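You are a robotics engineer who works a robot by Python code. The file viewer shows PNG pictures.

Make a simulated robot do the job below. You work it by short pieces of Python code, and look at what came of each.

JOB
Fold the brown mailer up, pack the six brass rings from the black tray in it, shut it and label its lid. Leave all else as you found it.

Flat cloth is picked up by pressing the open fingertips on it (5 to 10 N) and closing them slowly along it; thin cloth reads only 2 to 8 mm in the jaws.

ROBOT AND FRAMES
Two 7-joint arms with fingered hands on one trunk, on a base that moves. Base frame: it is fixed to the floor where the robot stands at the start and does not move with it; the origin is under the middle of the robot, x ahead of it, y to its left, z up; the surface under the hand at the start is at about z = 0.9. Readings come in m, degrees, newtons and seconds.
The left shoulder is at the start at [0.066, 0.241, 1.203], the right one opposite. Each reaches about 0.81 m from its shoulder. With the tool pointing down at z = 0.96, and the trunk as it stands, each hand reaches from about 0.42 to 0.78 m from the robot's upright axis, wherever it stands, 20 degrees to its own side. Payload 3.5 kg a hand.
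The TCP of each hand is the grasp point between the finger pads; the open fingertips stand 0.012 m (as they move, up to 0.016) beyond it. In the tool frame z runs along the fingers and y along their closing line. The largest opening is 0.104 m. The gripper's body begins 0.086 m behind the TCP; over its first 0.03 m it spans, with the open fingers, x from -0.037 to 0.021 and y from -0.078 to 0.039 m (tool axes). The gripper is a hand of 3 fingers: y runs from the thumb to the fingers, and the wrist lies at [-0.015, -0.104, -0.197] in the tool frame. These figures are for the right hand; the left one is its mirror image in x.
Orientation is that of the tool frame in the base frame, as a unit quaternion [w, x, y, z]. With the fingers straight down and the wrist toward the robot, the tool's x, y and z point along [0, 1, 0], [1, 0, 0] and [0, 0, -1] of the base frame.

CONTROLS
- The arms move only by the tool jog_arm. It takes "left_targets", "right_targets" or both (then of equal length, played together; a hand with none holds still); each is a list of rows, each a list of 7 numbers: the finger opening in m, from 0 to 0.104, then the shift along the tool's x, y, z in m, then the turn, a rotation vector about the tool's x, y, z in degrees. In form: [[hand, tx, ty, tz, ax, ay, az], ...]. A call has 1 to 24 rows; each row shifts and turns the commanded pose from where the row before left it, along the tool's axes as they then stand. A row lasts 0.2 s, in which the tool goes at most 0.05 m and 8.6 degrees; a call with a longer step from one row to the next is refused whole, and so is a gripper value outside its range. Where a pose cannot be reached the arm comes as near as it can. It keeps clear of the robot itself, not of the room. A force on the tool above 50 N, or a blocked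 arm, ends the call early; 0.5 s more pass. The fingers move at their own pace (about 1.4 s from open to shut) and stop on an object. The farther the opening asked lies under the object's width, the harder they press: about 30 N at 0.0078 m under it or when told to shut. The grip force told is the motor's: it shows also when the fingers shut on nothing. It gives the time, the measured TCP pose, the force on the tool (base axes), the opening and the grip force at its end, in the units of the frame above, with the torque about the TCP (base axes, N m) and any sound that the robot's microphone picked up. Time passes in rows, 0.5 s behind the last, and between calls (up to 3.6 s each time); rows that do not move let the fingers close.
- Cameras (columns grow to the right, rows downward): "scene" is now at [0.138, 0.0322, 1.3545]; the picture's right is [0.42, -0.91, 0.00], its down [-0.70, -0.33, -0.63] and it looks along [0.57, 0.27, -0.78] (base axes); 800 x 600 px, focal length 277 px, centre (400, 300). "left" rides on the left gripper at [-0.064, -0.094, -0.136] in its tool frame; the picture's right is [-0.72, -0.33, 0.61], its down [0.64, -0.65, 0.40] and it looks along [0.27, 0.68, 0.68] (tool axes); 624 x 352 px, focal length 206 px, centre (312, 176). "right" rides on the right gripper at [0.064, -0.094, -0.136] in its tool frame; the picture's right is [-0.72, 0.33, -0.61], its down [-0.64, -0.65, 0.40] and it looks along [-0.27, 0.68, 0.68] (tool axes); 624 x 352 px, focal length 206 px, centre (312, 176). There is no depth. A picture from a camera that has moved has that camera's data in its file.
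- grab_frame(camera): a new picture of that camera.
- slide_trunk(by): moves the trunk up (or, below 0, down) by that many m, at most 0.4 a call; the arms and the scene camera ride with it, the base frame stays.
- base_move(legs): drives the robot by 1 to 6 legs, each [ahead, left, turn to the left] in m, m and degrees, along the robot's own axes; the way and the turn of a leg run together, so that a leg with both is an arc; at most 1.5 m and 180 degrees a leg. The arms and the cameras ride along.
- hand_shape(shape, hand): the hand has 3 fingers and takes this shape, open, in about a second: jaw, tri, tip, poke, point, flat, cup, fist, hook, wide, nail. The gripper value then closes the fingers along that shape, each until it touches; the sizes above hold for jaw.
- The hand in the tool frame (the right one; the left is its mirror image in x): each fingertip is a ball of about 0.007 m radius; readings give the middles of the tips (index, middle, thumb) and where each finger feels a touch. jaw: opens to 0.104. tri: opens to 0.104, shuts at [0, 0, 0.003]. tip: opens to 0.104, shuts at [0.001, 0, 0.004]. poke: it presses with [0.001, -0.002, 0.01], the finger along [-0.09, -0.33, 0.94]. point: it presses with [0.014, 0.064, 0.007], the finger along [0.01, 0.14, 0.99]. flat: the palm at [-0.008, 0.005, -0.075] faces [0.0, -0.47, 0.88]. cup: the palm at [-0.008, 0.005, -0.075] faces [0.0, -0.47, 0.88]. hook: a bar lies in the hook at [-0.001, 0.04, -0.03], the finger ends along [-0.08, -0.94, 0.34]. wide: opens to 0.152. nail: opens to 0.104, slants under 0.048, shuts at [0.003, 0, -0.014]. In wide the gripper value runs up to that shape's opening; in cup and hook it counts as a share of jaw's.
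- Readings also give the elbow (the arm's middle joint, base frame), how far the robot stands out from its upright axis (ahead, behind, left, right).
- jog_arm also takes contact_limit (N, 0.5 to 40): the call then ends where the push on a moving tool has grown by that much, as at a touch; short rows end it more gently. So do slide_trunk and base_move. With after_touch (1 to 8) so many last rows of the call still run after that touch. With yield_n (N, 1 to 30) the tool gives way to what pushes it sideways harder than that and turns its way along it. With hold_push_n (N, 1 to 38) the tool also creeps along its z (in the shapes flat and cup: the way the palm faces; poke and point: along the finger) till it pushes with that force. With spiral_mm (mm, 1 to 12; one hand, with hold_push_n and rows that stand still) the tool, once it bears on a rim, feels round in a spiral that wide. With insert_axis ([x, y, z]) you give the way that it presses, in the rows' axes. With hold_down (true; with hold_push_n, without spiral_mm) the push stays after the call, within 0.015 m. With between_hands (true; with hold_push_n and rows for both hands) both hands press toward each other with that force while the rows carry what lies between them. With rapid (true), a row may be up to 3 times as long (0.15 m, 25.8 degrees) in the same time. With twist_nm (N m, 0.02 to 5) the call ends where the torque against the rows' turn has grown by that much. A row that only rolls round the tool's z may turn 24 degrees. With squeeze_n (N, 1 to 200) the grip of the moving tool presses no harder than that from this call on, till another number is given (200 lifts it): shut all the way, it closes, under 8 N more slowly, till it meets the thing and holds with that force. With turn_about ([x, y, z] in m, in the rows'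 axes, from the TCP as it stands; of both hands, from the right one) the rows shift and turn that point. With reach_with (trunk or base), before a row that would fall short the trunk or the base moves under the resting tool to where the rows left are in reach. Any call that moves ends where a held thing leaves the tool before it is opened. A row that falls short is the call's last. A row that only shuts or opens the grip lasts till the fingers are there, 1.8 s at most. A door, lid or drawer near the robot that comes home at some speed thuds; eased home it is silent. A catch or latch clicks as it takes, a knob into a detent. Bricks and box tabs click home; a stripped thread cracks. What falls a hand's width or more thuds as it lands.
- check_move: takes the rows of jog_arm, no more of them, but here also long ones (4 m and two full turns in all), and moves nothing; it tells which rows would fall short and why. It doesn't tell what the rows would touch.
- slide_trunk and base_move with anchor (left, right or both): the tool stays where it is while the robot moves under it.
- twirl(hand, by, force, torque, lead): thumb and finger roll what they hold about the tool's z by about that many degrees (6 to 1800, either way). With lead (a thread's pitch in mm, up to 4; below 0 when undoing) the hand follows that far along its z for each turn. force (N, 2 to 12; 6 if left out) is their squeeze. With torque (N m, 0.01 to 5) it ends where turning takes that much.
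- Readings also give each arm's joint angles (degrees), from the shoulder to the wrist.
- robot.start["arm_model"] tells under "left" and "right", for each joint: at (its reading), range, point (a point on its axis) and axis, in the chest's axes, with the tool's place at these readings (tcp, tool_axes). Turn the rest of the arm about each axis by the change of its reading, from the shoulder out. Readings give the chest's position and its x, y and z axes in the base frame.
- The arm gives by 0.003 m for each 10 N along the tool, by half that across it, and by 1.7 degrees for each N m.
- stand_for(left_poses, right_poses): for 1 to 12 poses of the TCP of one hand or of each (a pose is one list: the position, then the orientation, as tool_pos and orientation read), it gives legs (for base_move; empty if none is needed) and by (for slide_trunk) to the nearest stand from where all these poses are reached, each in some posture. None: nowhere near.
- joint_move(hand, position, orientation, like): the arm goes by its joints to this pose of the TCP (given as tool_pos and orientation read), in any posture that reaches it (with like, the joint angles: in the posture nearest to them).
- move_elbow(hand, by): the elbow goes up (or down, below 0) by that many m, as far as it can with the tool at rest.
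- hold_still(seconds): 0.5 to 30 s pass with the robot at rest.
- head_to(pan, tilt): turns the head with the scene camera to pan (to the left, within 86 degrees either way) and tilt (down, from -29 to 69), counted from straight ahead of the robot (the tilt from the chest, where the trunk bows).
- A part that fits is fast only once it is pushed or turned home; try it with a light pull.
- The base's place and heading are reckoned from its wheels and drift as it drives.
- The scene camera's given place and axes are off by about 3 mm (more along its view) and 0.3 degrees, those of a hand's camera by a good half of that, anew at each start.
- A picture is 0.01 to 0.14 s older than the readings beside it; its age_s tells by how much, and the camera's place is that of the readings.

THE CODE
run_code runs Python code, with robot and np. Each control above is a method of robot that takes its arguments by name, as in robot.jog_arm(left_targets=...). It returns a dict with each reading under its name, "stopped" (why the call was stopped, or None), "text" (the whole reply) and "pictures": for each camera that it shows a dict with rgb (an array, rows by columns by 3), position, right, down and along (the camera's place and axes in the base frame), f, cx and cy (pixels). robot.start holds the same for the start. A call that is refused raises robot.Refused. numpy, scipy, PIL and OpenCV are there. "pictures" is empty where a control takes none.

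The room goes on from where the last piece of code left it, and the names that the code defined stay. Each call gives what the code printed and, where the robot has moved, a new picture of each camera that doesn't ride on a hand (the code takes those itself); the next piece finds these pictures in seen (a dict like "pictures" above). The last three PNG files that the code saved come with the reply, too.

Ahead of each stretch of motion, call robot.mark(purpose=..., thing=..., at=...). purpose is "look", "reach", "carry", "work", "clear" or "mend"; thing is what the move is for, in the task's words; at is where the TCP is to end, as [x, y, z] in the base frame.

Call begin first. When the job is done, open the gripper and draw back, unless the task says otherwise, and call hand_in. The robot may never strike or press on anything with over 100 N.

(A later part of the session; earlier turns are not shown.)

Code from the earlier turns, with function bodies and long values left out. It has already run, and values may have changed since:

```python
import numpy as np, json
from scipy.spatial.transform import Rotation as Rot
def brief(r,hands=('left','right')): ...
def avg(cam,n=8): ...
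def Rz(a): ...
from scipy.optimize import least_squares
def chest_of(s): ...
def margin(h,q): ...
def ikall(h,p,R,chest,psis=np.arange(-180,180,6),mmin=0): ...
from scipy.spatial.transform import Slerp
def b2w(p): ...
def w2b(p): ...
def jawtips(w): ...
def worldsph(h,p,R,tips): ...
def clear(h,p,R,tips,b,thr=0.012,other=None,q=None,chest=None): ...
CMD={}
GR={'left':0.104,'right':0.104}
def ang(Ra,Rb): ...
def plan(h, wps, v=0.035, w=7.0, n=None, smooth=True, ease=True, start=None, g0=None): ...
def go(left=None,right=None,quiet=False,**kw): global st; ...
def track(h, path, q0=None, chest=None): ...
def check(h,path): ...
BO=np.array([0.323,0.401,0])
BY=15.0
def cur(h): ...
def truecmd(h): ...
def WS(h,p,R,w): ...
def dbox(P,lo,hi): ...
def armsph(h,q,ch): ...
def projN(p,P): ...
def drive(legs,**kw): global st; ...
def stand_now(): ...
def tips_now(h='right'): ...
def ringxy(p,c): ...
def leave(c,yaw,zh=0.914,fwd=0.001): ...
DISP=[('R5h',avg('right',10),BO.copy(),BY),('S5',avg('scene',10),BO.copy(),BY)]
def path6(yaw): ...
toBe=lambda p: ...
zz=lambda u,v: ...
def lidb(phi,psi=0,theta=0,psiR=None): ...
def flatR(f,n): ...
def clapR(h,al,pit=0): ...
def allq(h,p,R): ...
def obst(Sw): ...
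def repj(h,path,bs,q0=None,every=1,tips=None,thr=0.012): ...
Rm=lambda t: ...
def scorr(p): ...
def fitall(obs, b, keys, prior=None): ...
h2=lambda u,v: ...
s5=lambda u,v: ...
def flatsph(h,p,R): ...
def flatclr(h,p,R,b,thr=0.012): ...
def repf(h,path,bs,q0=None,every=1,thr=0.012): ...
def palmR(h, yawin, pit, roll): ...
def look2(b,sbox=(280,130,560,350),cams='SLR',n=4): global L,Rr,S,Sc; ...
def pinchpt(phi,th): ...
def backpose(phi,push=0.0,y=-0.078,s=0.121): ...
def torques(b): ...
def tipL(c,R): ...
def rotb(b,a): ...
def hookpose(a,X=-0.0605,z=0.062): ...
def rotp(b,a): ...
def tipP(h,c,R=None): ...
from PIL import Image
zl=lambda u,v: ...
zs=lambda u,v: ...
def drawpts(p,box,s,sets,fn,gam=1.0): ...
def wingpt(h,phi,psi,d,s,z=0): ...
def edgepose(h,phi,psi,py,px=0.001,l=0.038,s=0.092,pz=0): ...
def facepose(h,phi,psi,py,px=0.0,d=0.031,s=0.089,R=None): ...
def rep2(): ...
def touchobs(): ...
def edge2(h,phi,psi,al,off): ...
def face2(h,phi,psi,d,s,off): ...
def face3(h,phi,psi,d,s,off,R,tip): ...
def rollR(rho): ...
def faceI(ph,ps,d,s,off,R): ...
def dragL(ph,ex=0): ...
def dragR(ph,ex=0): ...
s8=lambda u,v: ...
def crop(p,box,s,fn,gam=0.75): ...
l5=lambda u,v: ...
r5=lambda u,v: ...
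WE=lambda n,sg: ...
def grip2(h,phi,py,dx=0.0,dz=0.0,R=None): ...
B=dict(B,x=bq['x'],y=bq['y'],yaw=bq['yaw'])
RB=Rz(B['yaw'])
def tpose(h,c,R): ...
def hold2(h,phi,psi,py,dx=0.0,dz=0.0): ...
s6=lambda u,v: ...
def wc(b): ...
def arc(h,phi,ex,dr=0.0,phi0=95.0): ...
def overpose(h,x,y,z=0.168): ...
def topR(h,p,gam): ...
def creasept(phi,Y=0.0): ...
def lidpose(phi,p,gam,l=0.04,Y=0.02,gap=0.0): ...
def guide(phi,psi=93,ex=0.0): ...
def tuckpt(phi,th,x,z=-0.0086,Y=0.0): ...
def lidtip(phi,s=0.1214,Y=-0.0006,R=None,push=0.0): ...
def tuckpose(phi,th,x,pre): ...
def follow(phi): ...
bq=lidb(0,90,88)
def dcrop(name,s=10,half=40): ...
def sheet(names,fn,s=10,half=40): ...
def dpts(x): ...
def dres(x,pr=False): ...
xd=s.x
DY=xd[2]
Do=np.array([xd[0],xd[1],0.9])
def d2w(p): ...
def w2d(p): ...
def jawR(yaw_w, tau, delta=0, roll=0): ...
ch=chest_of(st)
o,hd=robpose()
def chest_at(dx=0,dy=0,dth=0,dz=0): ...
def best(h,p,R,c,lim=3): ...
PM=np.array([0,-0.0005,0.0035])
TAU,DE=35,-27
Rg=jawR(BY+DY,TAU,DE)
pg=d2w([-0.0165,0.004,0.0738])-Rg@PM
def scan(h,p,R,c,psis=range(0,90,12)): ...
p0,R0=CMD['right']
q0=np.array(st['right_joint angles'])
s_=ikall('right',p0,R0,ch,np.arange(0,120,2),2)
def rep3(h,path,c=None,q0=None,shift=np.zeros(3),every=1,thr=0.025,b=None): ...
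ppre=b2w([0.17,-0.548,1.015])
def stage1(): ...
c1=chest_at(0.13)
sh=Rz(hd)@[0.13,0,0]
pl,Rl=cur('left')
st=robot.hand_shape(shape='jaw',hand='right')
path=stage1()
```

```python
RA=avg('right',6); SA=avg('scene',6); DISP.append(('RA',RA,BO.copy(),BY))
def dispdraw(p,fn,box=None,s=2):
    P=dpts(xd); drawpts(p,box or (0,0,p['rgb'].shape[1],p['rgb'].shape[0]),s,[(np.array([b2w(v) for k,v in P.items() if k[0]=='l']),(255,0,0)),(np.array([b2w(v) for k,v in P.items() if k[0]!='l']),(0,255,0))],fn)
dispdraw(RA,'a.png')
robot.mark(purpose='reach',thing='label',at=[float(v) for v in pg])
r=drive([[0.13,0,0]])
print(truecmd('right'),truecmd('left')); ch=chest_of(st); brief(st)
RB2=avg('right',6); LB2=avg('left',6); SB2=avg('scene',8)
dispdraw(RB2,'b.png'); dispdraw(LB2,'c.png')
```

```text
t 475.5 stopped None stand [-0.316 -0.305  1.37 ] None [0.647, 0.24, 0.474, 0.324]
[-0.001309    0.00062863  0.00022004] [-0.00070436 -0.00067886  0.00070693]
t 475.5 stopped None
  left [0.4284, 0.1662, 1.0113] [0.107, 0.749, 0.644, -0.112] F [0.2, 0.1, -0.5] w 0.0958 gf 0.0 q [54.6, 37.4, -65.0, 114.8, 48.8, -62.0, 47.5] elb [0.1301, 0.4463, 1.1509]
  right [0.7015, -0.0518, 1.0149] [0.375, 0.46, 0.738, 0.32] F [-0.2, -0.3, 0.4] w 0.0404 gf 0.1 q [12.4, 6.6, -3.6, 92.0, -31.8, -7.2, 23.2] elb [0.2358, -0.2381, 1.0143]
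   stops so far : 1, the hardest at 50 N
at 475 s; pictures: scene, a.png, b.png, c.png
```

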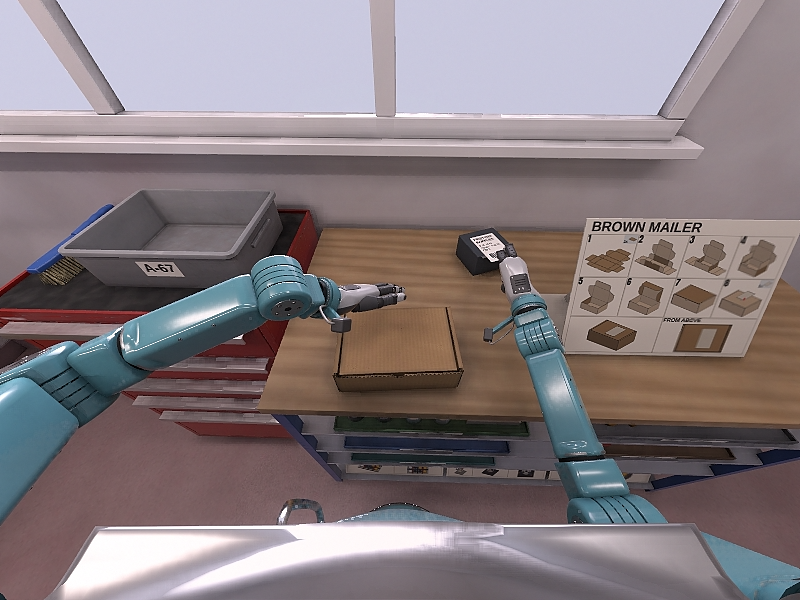

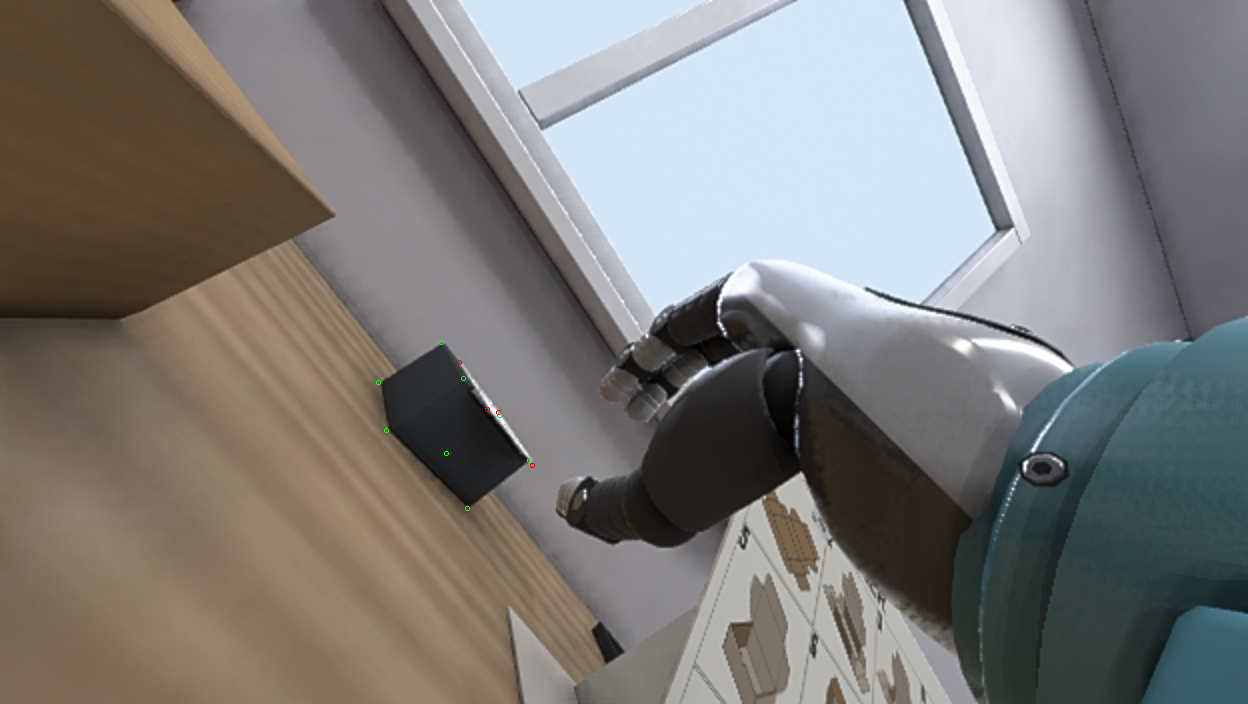

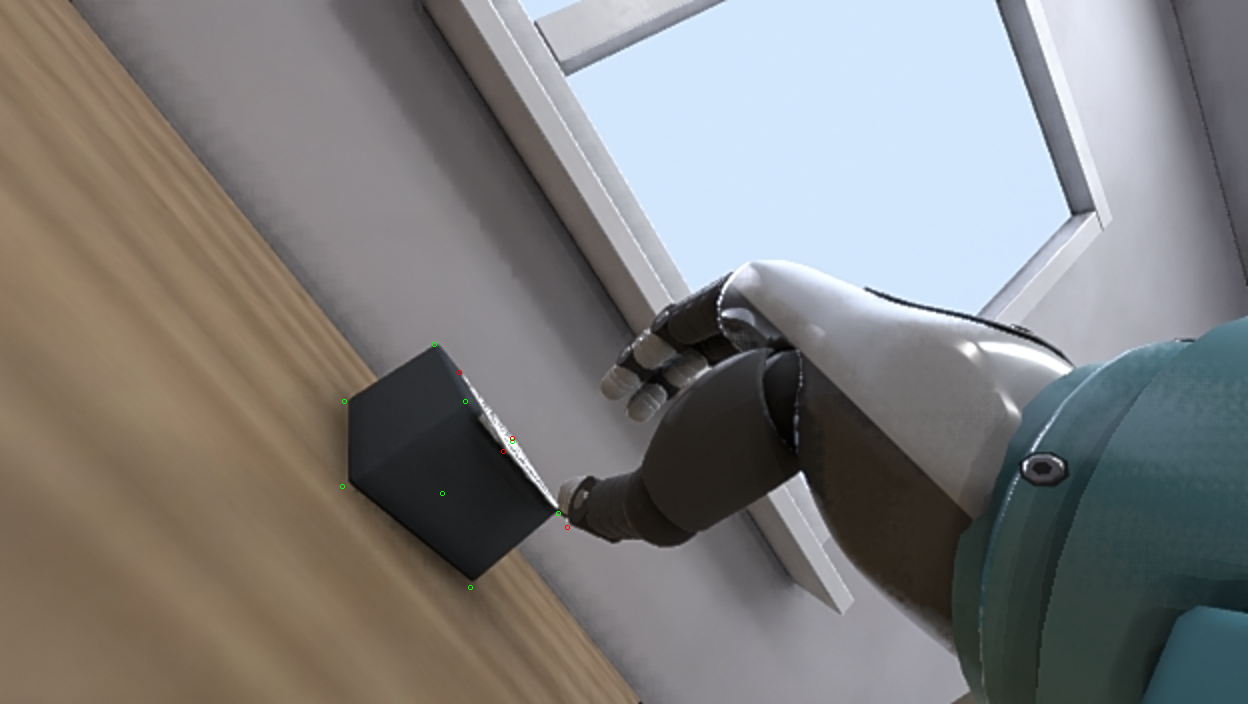

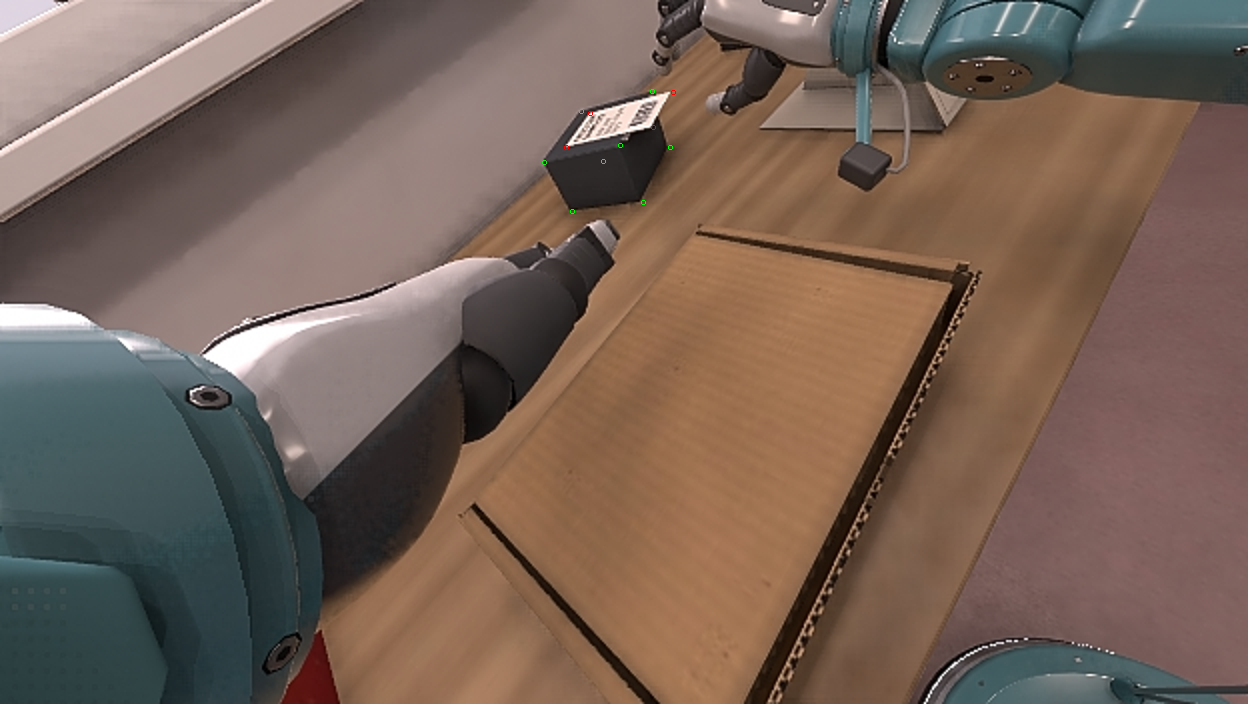

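```python
def multi(items,fn):
    # items: (pic,box,scale,gamma)
    ims=[]
    for p,box,s,g in items:
        a=(np.clip(p['rgb']/255.,0,1)**g*255).astype(np.uint8)
        ims.append(Image.fromarray(a).crop(box).resize(((box[2]-box[0])*s,(box[3]-box[1])*s),Image.BICUBIC))
    W=Image.new('RGB',(sum(i.width for i in ims),max(i.height for i in ims))); x=0
    for i in ims: W.paste(i,(x,0)); x+=i.width
    W.save(fn)
multi([(LB2,(265,35,345,115),10,0.7),(SB2,(445,210,525,290),10,0.7)],'a.png')
multi([(RB2,(165,165,305,305),10,0.55)],'b.png')
```

```text
at 475 s; pictures: a.png, b.png
```

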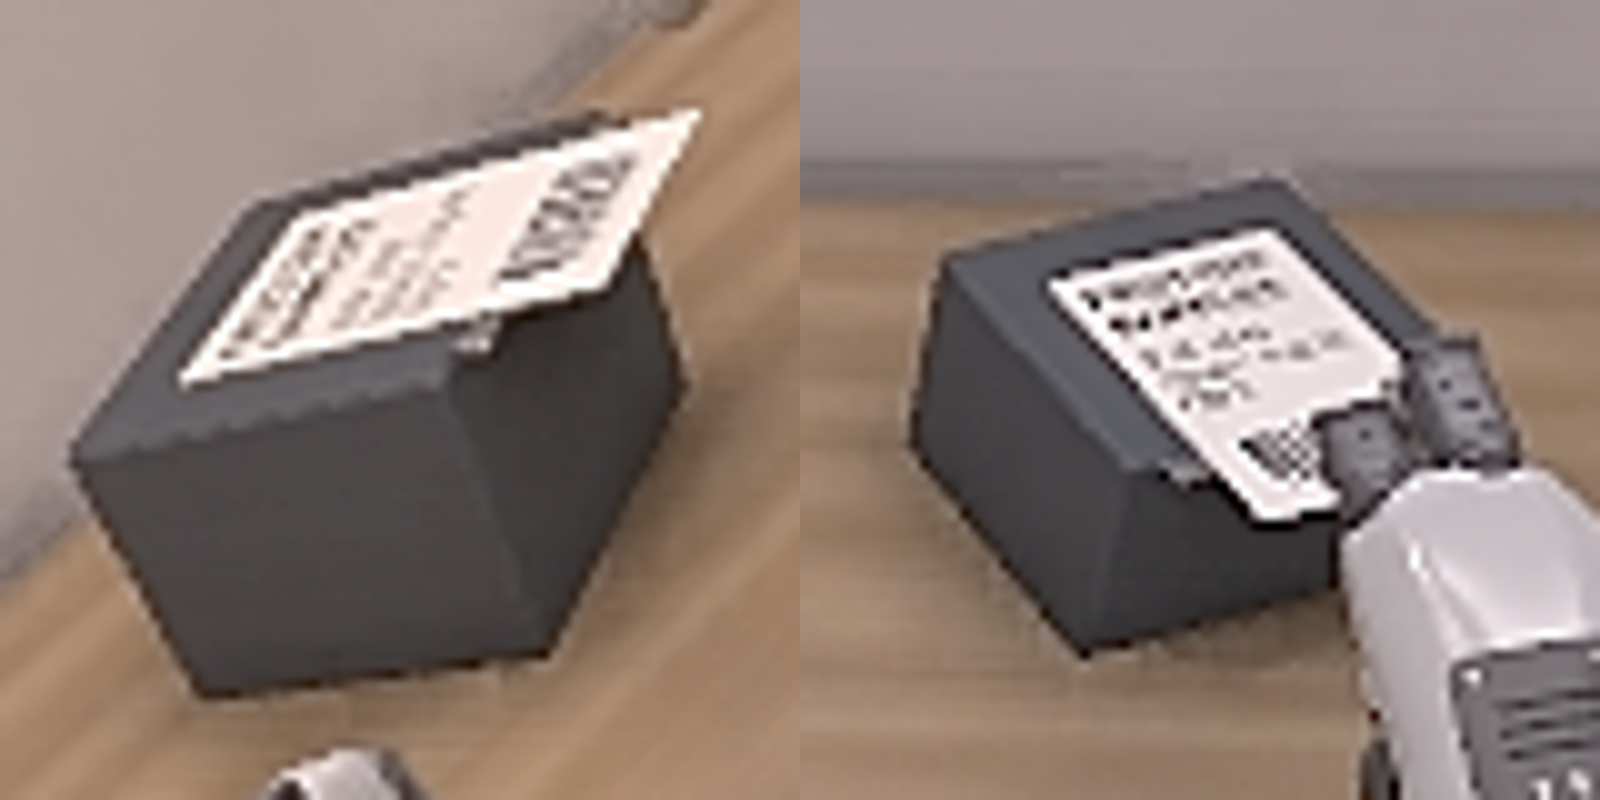

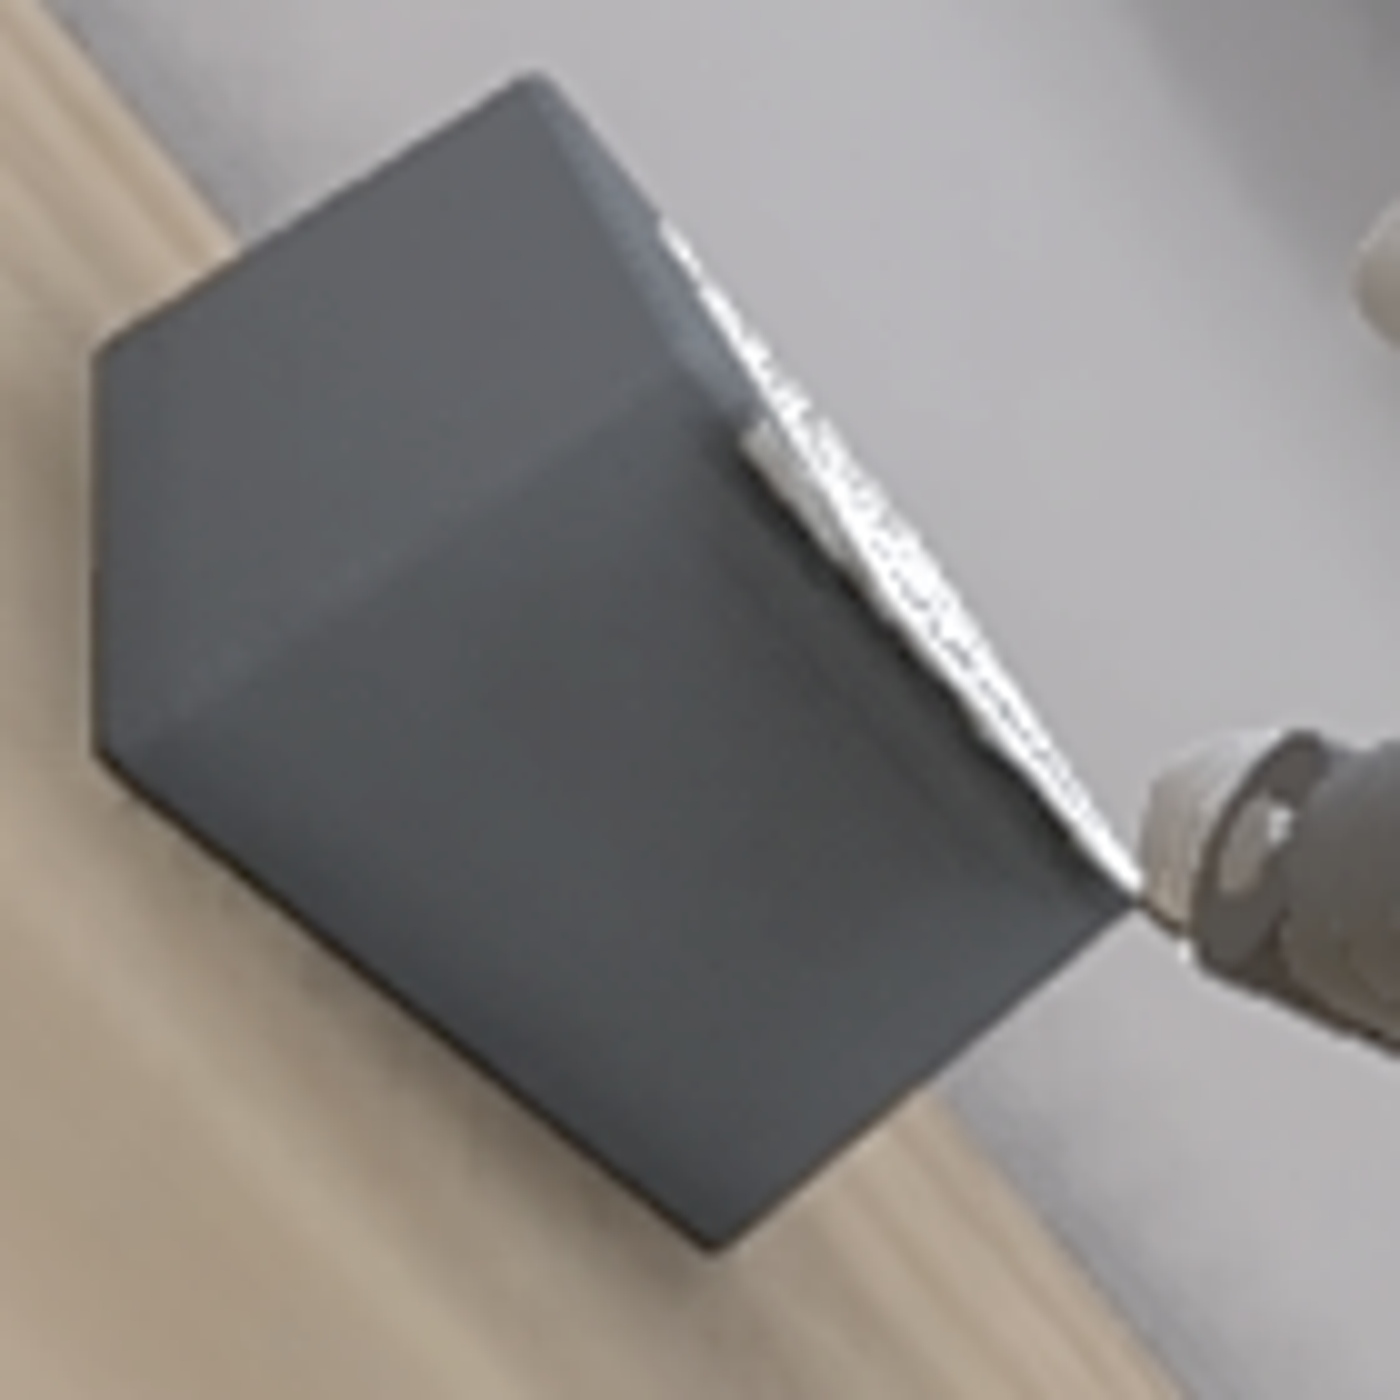

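```python
OB2=[('L',LB2,(265,35),dict(lBL=(176,386),lBR=(293,218),lFR=(703,108),lFL=(603,288),tBL=(68,458),tBR=(255,200),tFL=(442,378),bBL=(197,700),bFL=(548,657),bFR=(692,385))),
('S',scorr(SB2),(445,210),dict(lBL=(245,280),lBR=(472,226),lFL=(457,522),tBL=(145,255),tBR=(478,172),tFL=(325,470),bBL=(105,440),bFL=(283,660))),
('R',RB2,(165,165),dict(tBL=(537,66),bBL=(92,352),bFL=(92,755),bFR=(713,1260),tFR=(1140,905),tFL=(685,365),lBL=(660,222)))]
def r2(x,pr=False):
    P=dpts(xd); out=[]; offs={'S':xd[11:13]+x[4:6],'L':xd[13:15]+x[6:8],'R':xd[15:17]+x[8:10]}
    for c,p,o_,pts in OB2:
        rr=[]
        for k,uv in pts.items():
            Xb=Do+Rz(x[2])@(P[k]-Do)+[x[0],x[1],x[3]]
            rr+=list(projN(p,b2w(Xb)[None])[0]+offs[c]-(np.array(uv)/10+o_-0.5))
        if pr: print(c,np.round(rr,1))
        out+=rr
    return np.r_[out,x[4:]/0.5,x[2]/0.3,x[3]/0.001]
s=least_squares(r2,np.zeros(10),x_scale=[0.01,0.01,1,0.01]+[1]*6); print(np.round(s.x,4)); r2(s.x,True); xs=s.x
```

```text
[ 6.300e-03 -1.600e-03 -9.300e-02 -1.000e-04 -4.796e-01  2.934e-01
  2.600e-02  4.242e-01  4.687e-01  1.099e-01]
L [-0.  -0.6  0.3 -0.4 -0.1 -0.  -0.2 -0.2 -0.2 -0.3 -0.4  0.7 -0.2 -0.6
  0.6  0.2  0.5 -0.3 -0.3  0. ]
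S [ 0.2 -0.2 -0.  -0.2  0.8 -0.2 -0.1 -0.4  0.1  0.1  0.9 -0.3  0.2  0.2
 -0.2 -0.2]
R [-0.4  0.8 -0.   0.1 -0.4  1.  -0.3  0.1 -0.1 -0.4 -0.1 -1.3 -0.6 -0.8]
at 475 s; pictures: none, as the robot has not moved
```

```python
def reframe(dxy,dyaw,about):
    # the room moved (in the odometry frame) by dxy (bench axes) and dyaw about the bench point 'about'
    global BO,BY,B,bq,RB
    c=b2w(about); c[2]=0; Rr_=Rz(dyaw); t=Rz(BY)@np.r_[dxy,0]
    f=lambda p: c+Rr_@(np.array(p)-c)+t
    BO=f(BO); BY+=dyaw
    pb=f([B['x'],B['y'],0]); B=dict(B,x=float(pb[0]),y=float(pb[1]),yaw=B['yaw']+dyaw); RB=Rz(B['yaw']); bq=lidb(0,90,88)
print(RB)
reframe(xs[:2],xs[2],Do); print(BO,BY,B['x'],B['y'],bq['x'],stand_now())
Rg=jawR(BY+DY,TAU,DE); pg=d2w([-0.0165,0.004,0.0738])-Rg@PM
def dispclr(h,p,R,g):
    S_,N_=worldsph(h,p,R,jawtips(g)); Pd=np.array([w2d(x) for x in S_[:,:3]]); out={}
    for nm,lo,hi in (('body',[0,-0.058,0],[0.107,0.058,0.072]),('bar',[-0.008,-0.05,0.068],[0,0.05,0.073]),('label',[-0.033,-0.0384,0.0733],[0.081,0.0384,0.0745])):
        d=dbox(Pd,lo,hi)-S_[:,3]; i=d.argmin(); out[nm]=(N_[i],int(round(d[i]*1000)))
    return out
path=plan('right',[(pg+Rz(BY)@[-0.042,0.004,0.006],Rg,0.038),(pg,Rg,0.03)],v=0.02)
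qq=rep3('right',path); check('right',path)
for x in path+[(pg,Rg,0.015),(pg,Rg,0.002)]: print(dispclr('right',*x))
```

```text
[[ 0.92816799 -0.3721615   0.        ]
 [ 0.3721615   0.92816799  0.        ]
 [ 0.          0.          1.        ]]
[0.24754945 0.37047277 0.        ] 18.136983363418903 0.4548482238448087 0.13024626921685342 0.4548482238448087 [np.float64(-0.32255936025309156), np.float64(-0.3048076669535889), np.float64(1.4630166365810986)]
0 [ 0.306 -0.544  1.008] [14, 7, -4, 89, -39, -6, 31] 29 {'bench': 0.06, 'disp': 0.07} []
1 [ 0.32  -0.548  0.997] [16, 5, -1, 83, -46, -2, 36] 27 {'bench': 0.048, 'disp': 0.053} []
2 [ 0.335 -0.552  0.988] [19, 3, 2, 77, -34, 2, 21] 26 {'disp': 0.036, 'bench': 0.039} []
3 [ 0.35  -0.556  0.982] [23, 2, 4, 71, -39, 6, 25] 24 {'disp': 0.02, 'bench': 0.033} []
4 [ 0.366 -0.559  0.979] [26, 1, 7, 65, -41, 9, 24] 23 {'disp': 0.005, 'bench': 0.03} []
5 [ 0.384 -0.56   0.976] [31, 0, 9, 58, -39, 12, 20] 22 {'disp': -0.001, 'bench': 0.028} []
6 [ 0.393 -0.56   0.976] [34, -1, 12, 54, -43, 14, 20] 21 {'disp': -0.002, 'bench': 0.027} []
check right every row is in reach
right fingertips at the last pose, as now bent (base frame): [[0.808, -0.024, 0.995], [0.813, -0.04, 1.0], [0.785, -0.05, 0.952]]
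{'body': (np.str_('fing'), 83), 'bar': (np.str_('fing'), 76), 'label': (np.str_('fing'), 60)}
{'body': (np.str_('fing'), 67), 'bar': (np.str_('fing'), 60), 'label': (np.str_('fing'), 42)}
{'body': (np.str_('fing'), 52), 'bar': (np.str_('fing'), 45), 'label': (np.str_('fing'), 28)}
{'body': (np.str_('fing'), 38), 'bar': (np.str_('fing'), 32), 'label': (np.str_('fing'), 18)}
{'body': (np.str_('fing'), 25), 'bar': (np.str_('fing'), 19), 'label': (np.str_('fing'), 13)}
{'body': (np.str_('fing'), 13), 'bar': (np.str_('fing'), 11), 'label': (np.str_('fing'), 9)}
{'body': (np.str_('fing'), 11), 'bar': (np.str_('fing'), 10), 'label': (np.str_('fing'), 8)}
{'body': (np.str_('fing'), 6), 'bar': (np.str_('fing'), 4), 'label': (np.str_('fing'), 2)}
{'body': (np.str_('fing'), 4), 'bar': (np.str_('fing'), -1), 'label': (np.str_('fing'), -3)}
at 475 s; pictures: scene
```

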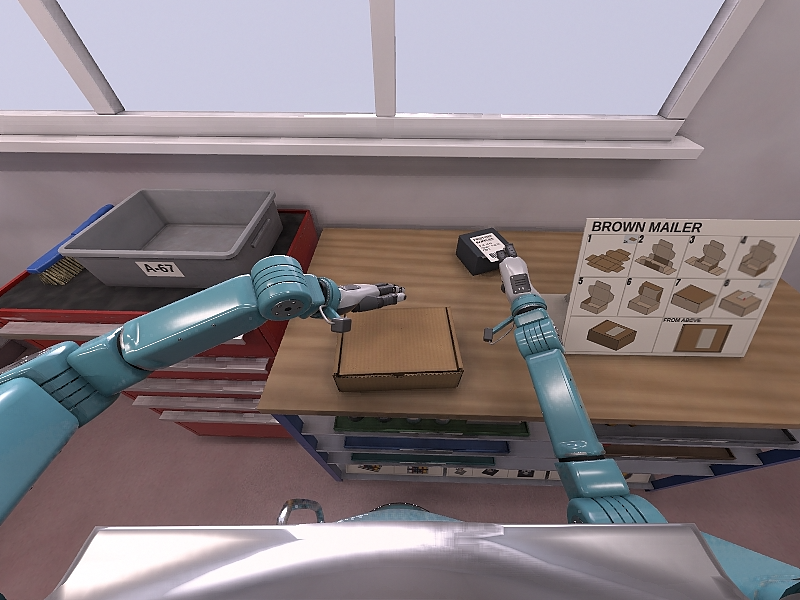

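```python
pg=d2w([-0.0178,0.004,0.0738])-Rg@PM
robot.mark(purpose='reach',thing='label',at=[float(v) for v in pg])
path=plan('right',[(pg+Rz(BY)@[-0.042,0.004,0.006],Rg,0.038),(pg,Rg,0.03)],v=0.02)
r=go(right=path); rep2()
RC=avg('right',6); LC=avg('left',6); SC=avg('scene',6)
dispdraw(RC,'a.png',(150,130,450,352),5); dispdraw(LC,'b.png',(260,0,420,120),8)
print([np.round(w2d(t),4) for t in tips_now('right')])
```

```text
t 477.9 stopped None
  right [0.7949, -0.0408, 0.976] [0.376, 0.46, 0.738, 0.321] F [0.2, 0.1, 1.0] w 0.0291 gf 0.0 q [33.1, 0.3, 8.9, 54.1, -35.0, 13.3, 15.6] elb [0.3201, -0.1791, 1.0566]
   right joints allow a turn about the tool's z of : [40.0, -300.0]
   stops so far : 1, the hardest at 50 N
   err mm right [ 0.8 -0.   0. ] 0.2
left pushes [-1.  -0.4  0.1] touch [] tips [[-0.0117, 0.0965, -0.0241], [0.0115, 0.1063, -0.0188]]
right pushes [-0.2 -0.  -1. ] touch [] tips [[0.0061, 0.0225, 0.0038], [-0.0112, 0.0215, 0.0046]]
[array([-0.0021,  0.0084,  0.091 ]), array([-0.0093, -0.0064,  0.095 ]), array([-0.0308,  0.0039,  0.057 ])]
at 478 s; pictures: scene, a.png, b.png
```

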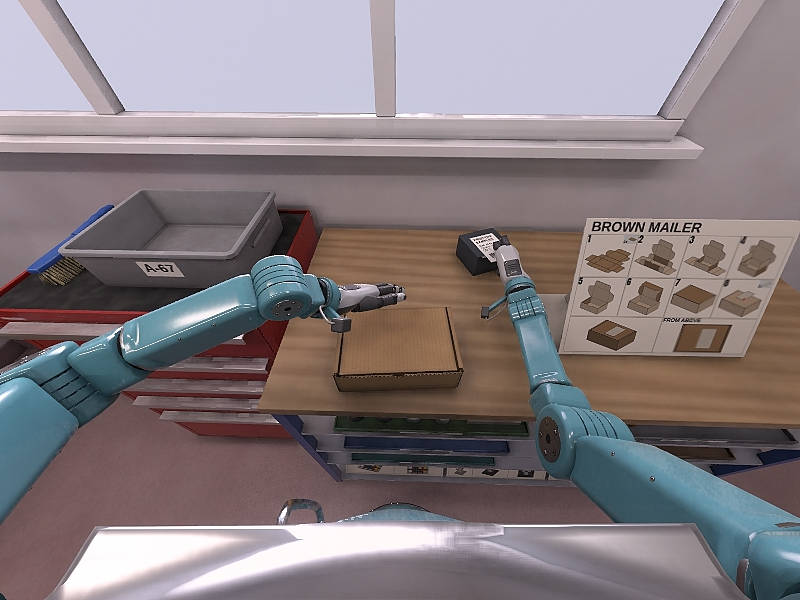

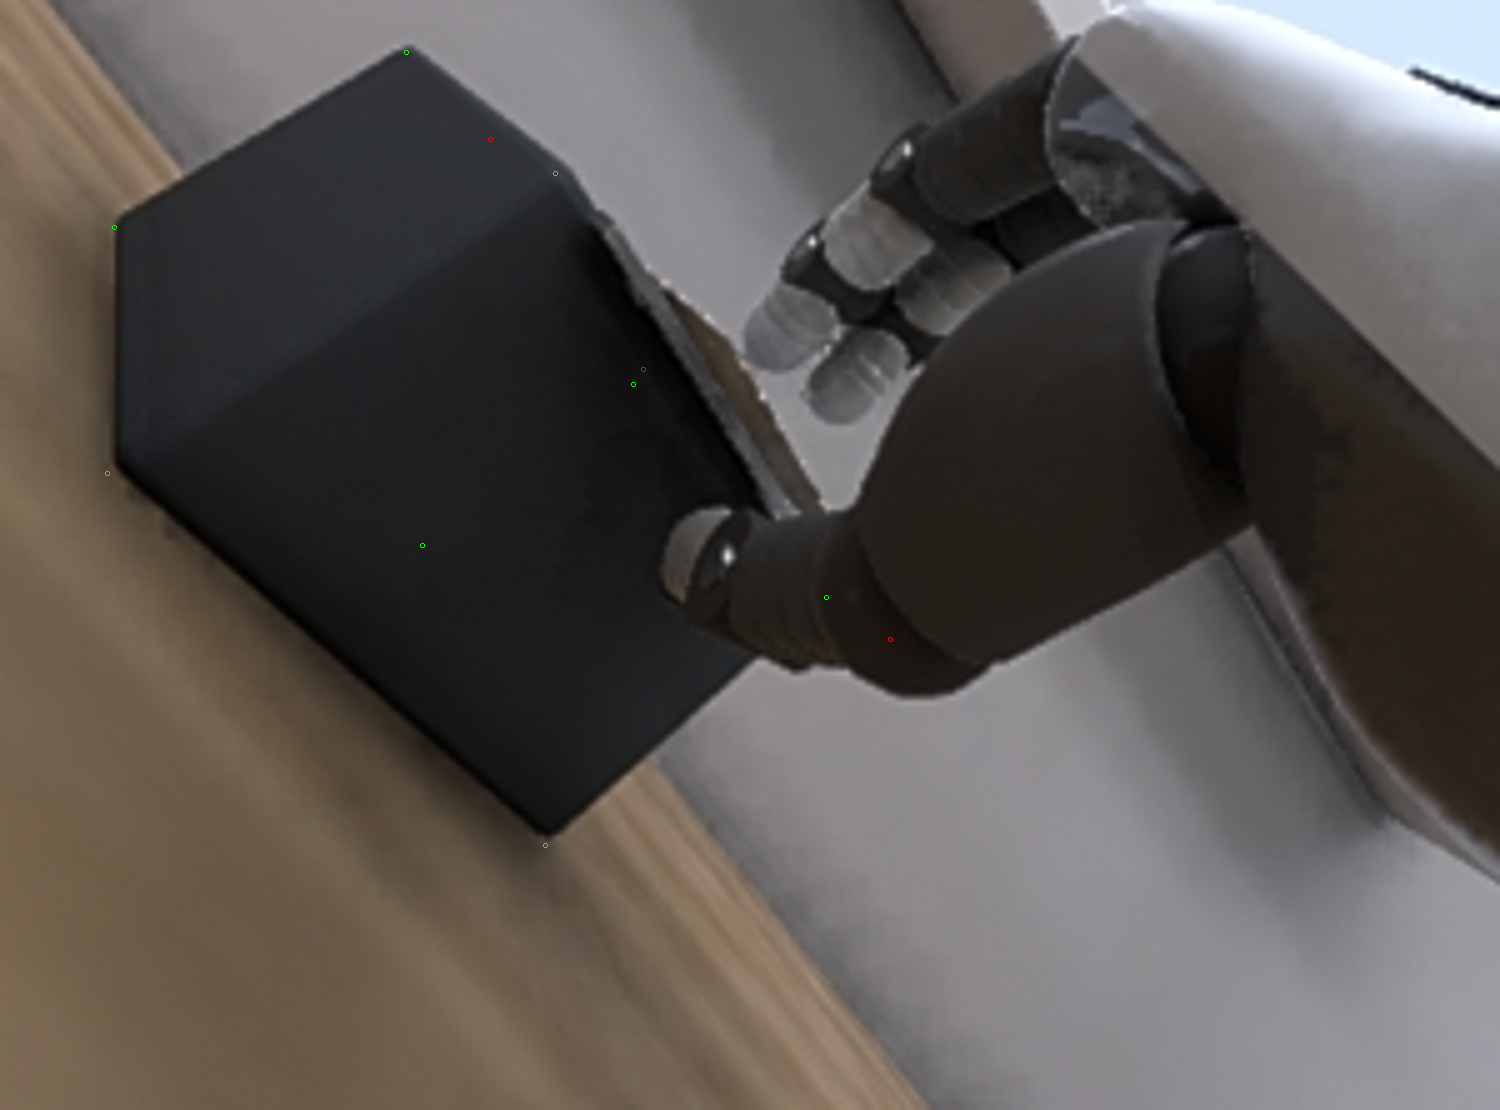

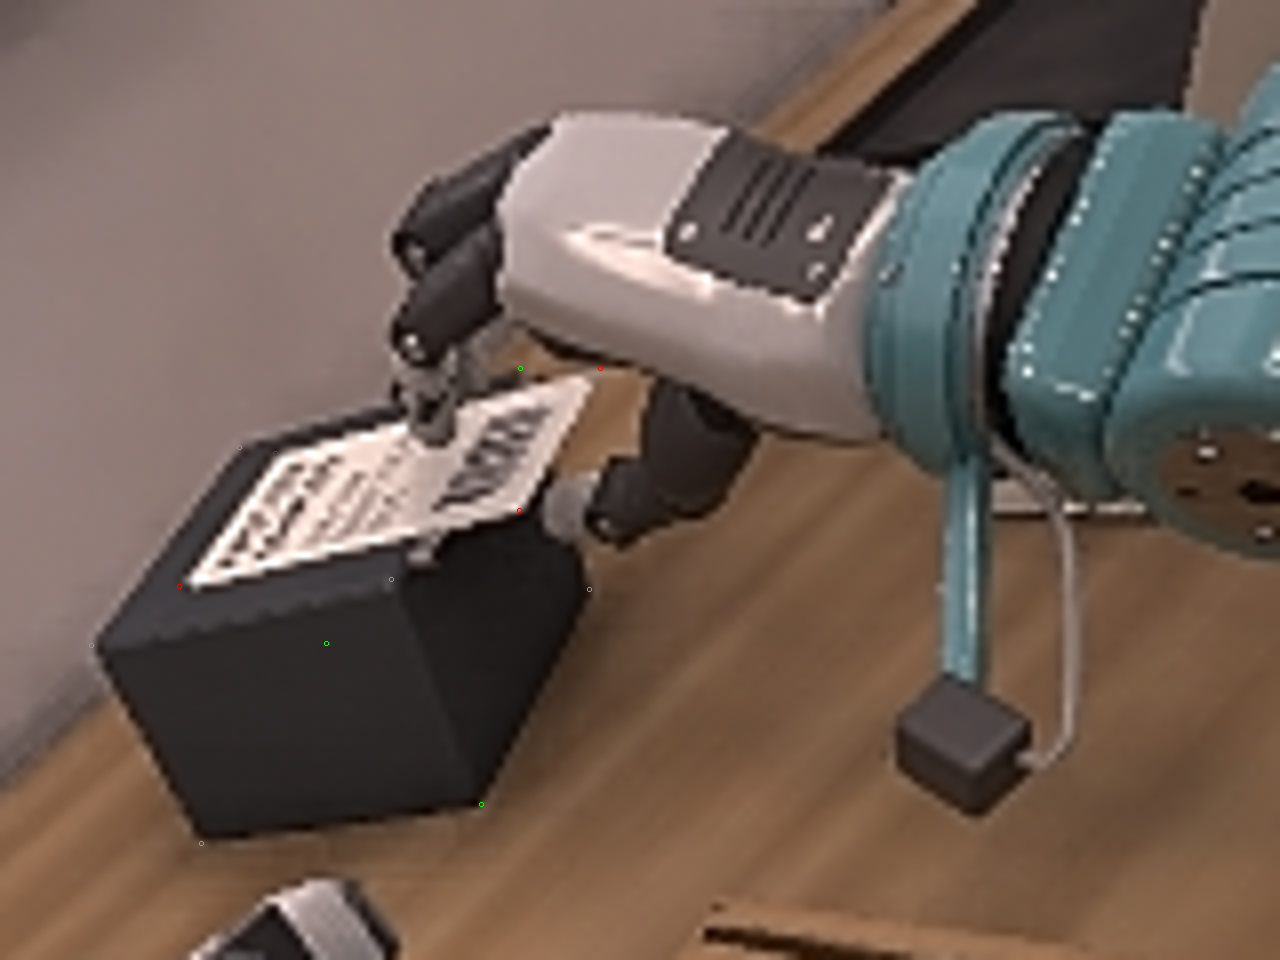

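```python
robot.mark(purpose='reach',thing='label',at=[float(v) for v in pg])
pc=pg+np.array([0,0,0.0007])
r=go(right=[(pc,Rg,0.012),(pc,Rg,0.0),(pc,Rg,0.0),(pc,Rg,0.0)],squeeze_n=8); rep2()
RC2=avg('right',6); LC2=avg('left',6); SC2=avg('scene',6)
multi([(RC2,(200,140,400,300),6,0.6)],'a.png'); multi([(LC2,(260,0,380,110),10,0.8)],'b.png')
print([np.round(w2d(t),4) for t in tips_now('right')])
```

```text
t 480.1 stopped None
  right [0.7938, -0.0406, 0.977] [0.377, 0.459, 0.737, 0.323] F [-0.3, 0.0, 0.6] w 0.0035 gf 8.1 q [33.0, 0.4, 8.8, 54.4, -34.9, 13.3, 15.7] elb [0.3173, -0.1781, 1.0527]
   left_mean force : [-0.1, 0.01, -0.18]
   right_mean force : [-0.35, 0.01, 0.92]
   right_touch : [[0.0072, 0.0041, 0.006], [-0.007, 0.0018, 0.0094], [0.0, -0.0088, -0.0116]]
   right joints allow a turn about the tool's z of : [40.0, -300.0]
   stops so far : 1, the hardest at 50 N
   err mm right [-0.3  0.2  0.3] 0.4
left pushes [ 0.1 -0.   0.2] touch [] tips [[-0.0117, 0.0965, -0.0241], [0.0115, 0.1063, -0.0188]]
right pushes [ 0.3 -0.1 -0.9] touch [[0.2592, -0.2778, 0.0755], [0.2599, -0.2926, 0.0755], [0.237, -0.2837, 0.0757]] tips [[0.0058, 0.0088, 0.0041], [-0.0108, 0.0055, 0.0037]]
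[array([-0.0106,  0.0091,  0.08  ]), array([-0.0193, -0.0058,  0.083 ]), array([-0.0231,  0.0053,  0.069 ])]
at 480 s; pictures: scene, a.png, b.png
```

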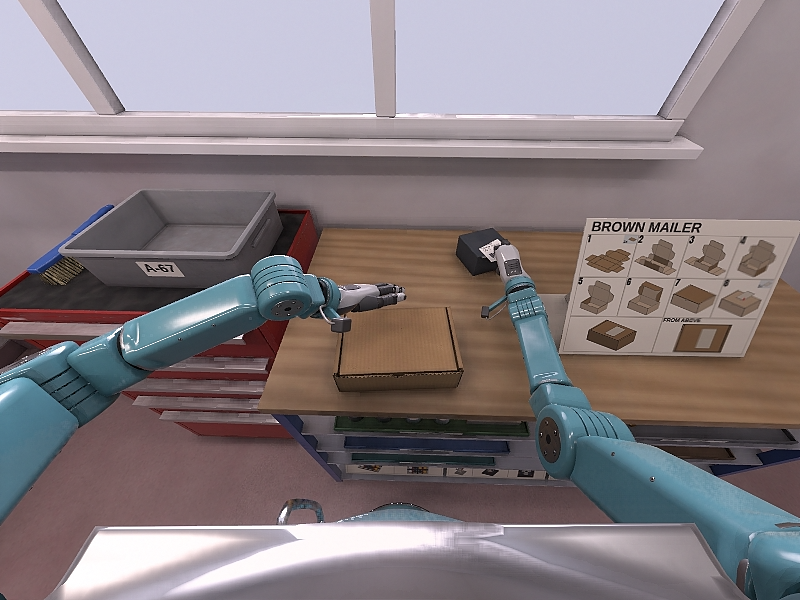

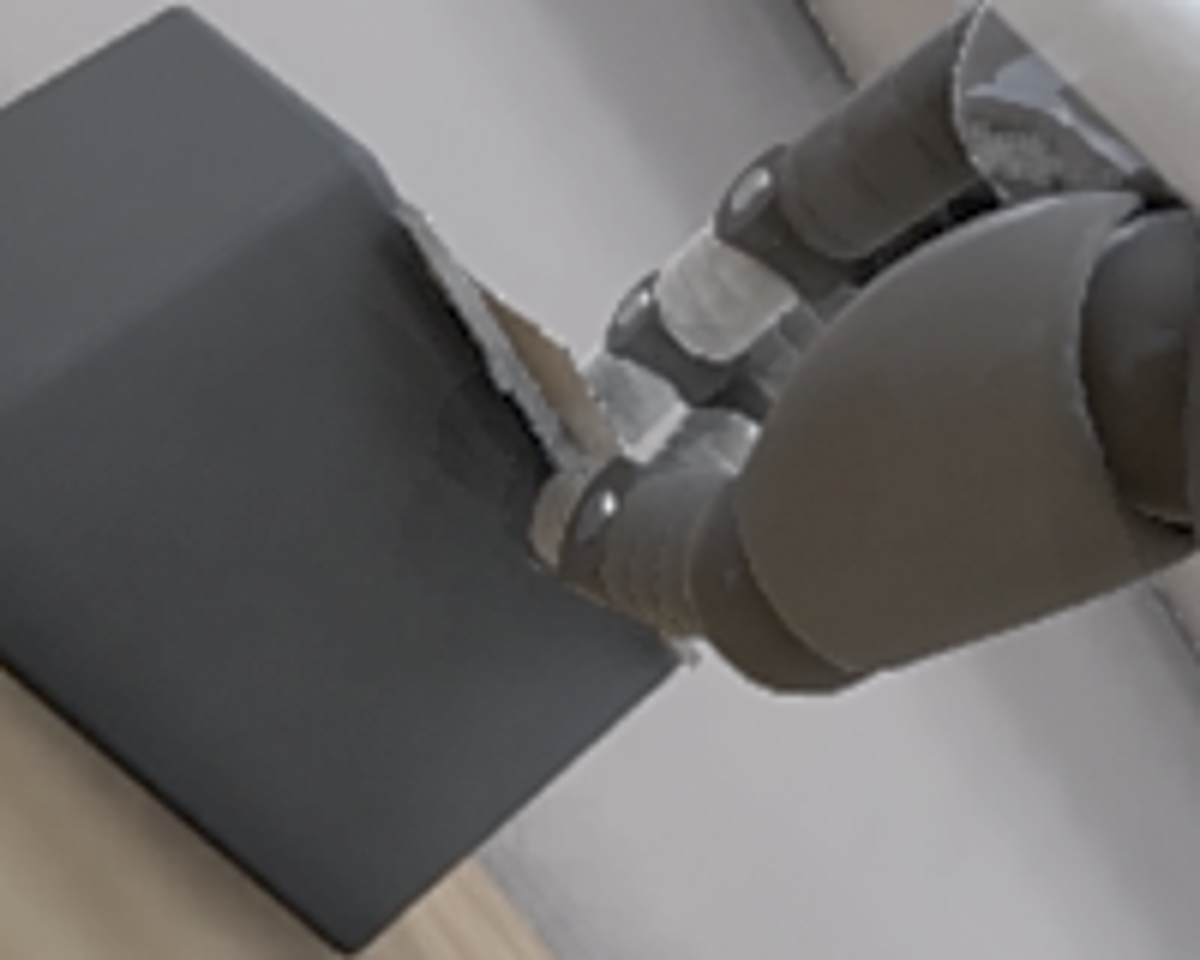

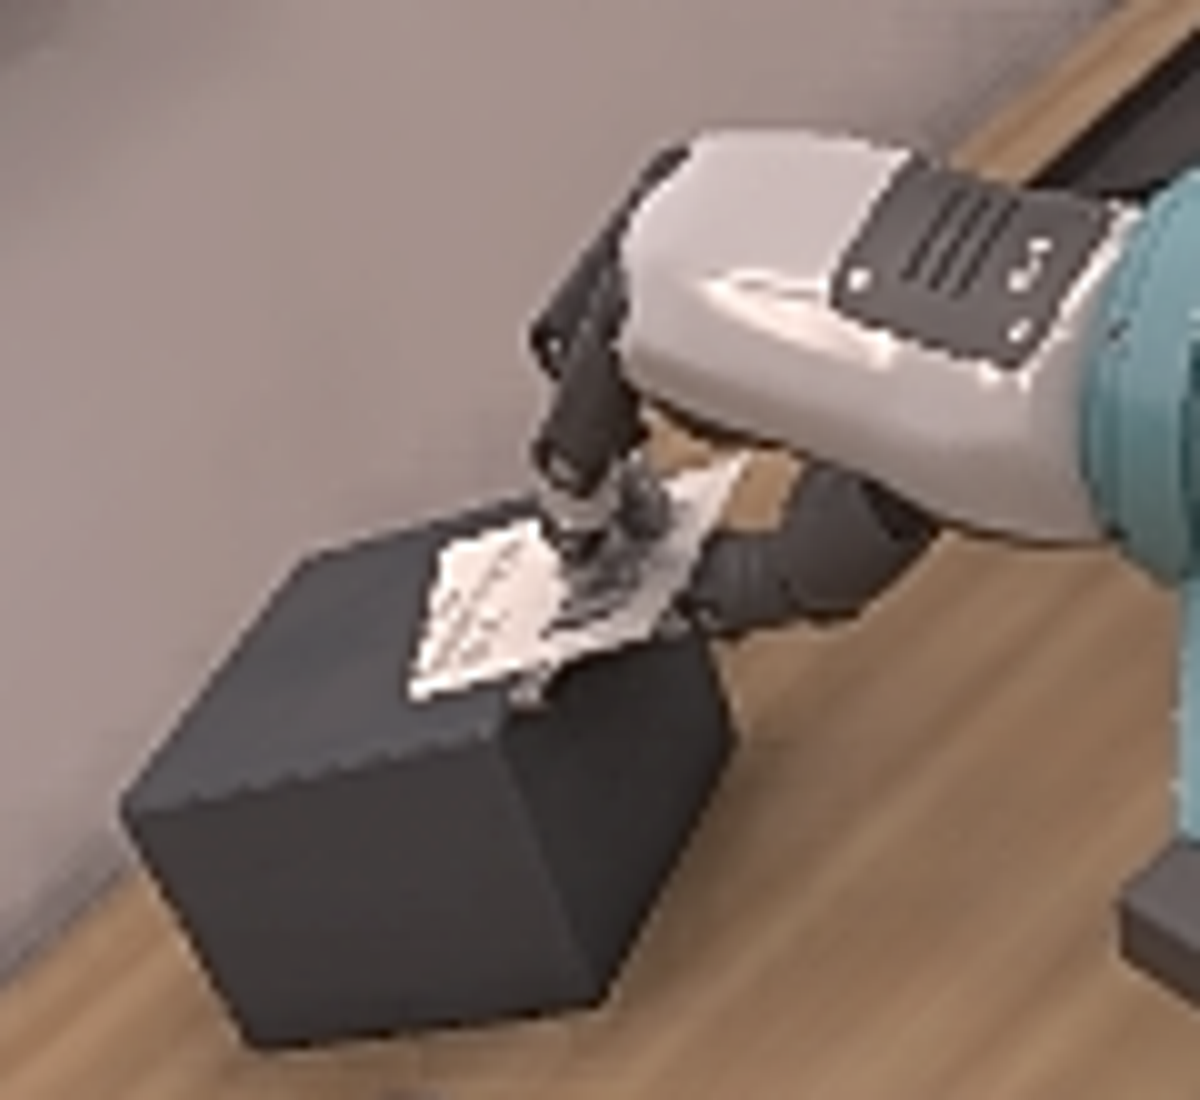

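```python
ax=Rz(BY+DY)@np.array([1.,0,0]); upv=np.array([0,0,1.])
def arc(a): a=np.radians(a); return pc+0.098*(np.sin(a)*upv+(1-np.cos(a))*ax)
robot.mark(purpose='work',thing='label',at=[float(v) for v in arc(18)])
r=go(right=[(arc(a),Rg,0.0) for a in (3,6,9,12,15,18)]+[(arc(18),Rg,0.0)]*2,contact_limit=5); rep2()
RC2=avg('right',6); LC2=avg('left',6); SC2=avg('scene',6)
multi([(RC2,(180,140,400,340),5,0.6)],'a.png'); multi([(LC2,(260,0,380,110),10,0.8)],'b.png'); multi([(SC2,(445,200,545,300),10,0.8)],'c.png')
```

```text
t 482.0 stopped None
  right [0.7996, -0.0391, 1.0081] [0.375, 0.459, 0.738, 0.321] F [0.0, 0.1, 0.7] w 0.0008 gf 8.1 q [32.5, 3.3, 2.7, 61.2, -33.7, 5.6, 20.4] elb [0.318, -0.1924, 1.0579]
   left_mean force : [-0.01, 0.2, 0.12]
   right_mean force : [-0.03, 0.27, 0.3]
   right_touch : [[0.0067, 0.0007, 0.0052], [-0.0101, -0.0019, 0.0035], [-0.001, -0.0022, 0.0012]]
   right joints allow a turn about the tool's z of : [20.0, -300.0]
   stops so far : 1, the hardest at 50 N
   err mm right [ 1.8 -1.4  1.1] 0.3
left pushes [-0.1 -0.2 -0.1] touch [] tips [[-0.0117, 0.0965, -0.0241], [0.0115, 0.1063, -0.0188]]
right pushes [-0.1 -0.3 -0.3] touch [[0.2626, -0.2795, 0.1043], [0.2587, -0.2958, 0.1074], [0.2572, -0.2867, 0.1059]] tips [[0.0062, 0.005, 0.0043], [-0.0112, 0.0036, 0.0036]]
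at 482 s; pictures: scene, a.png, b.png, c.png
```

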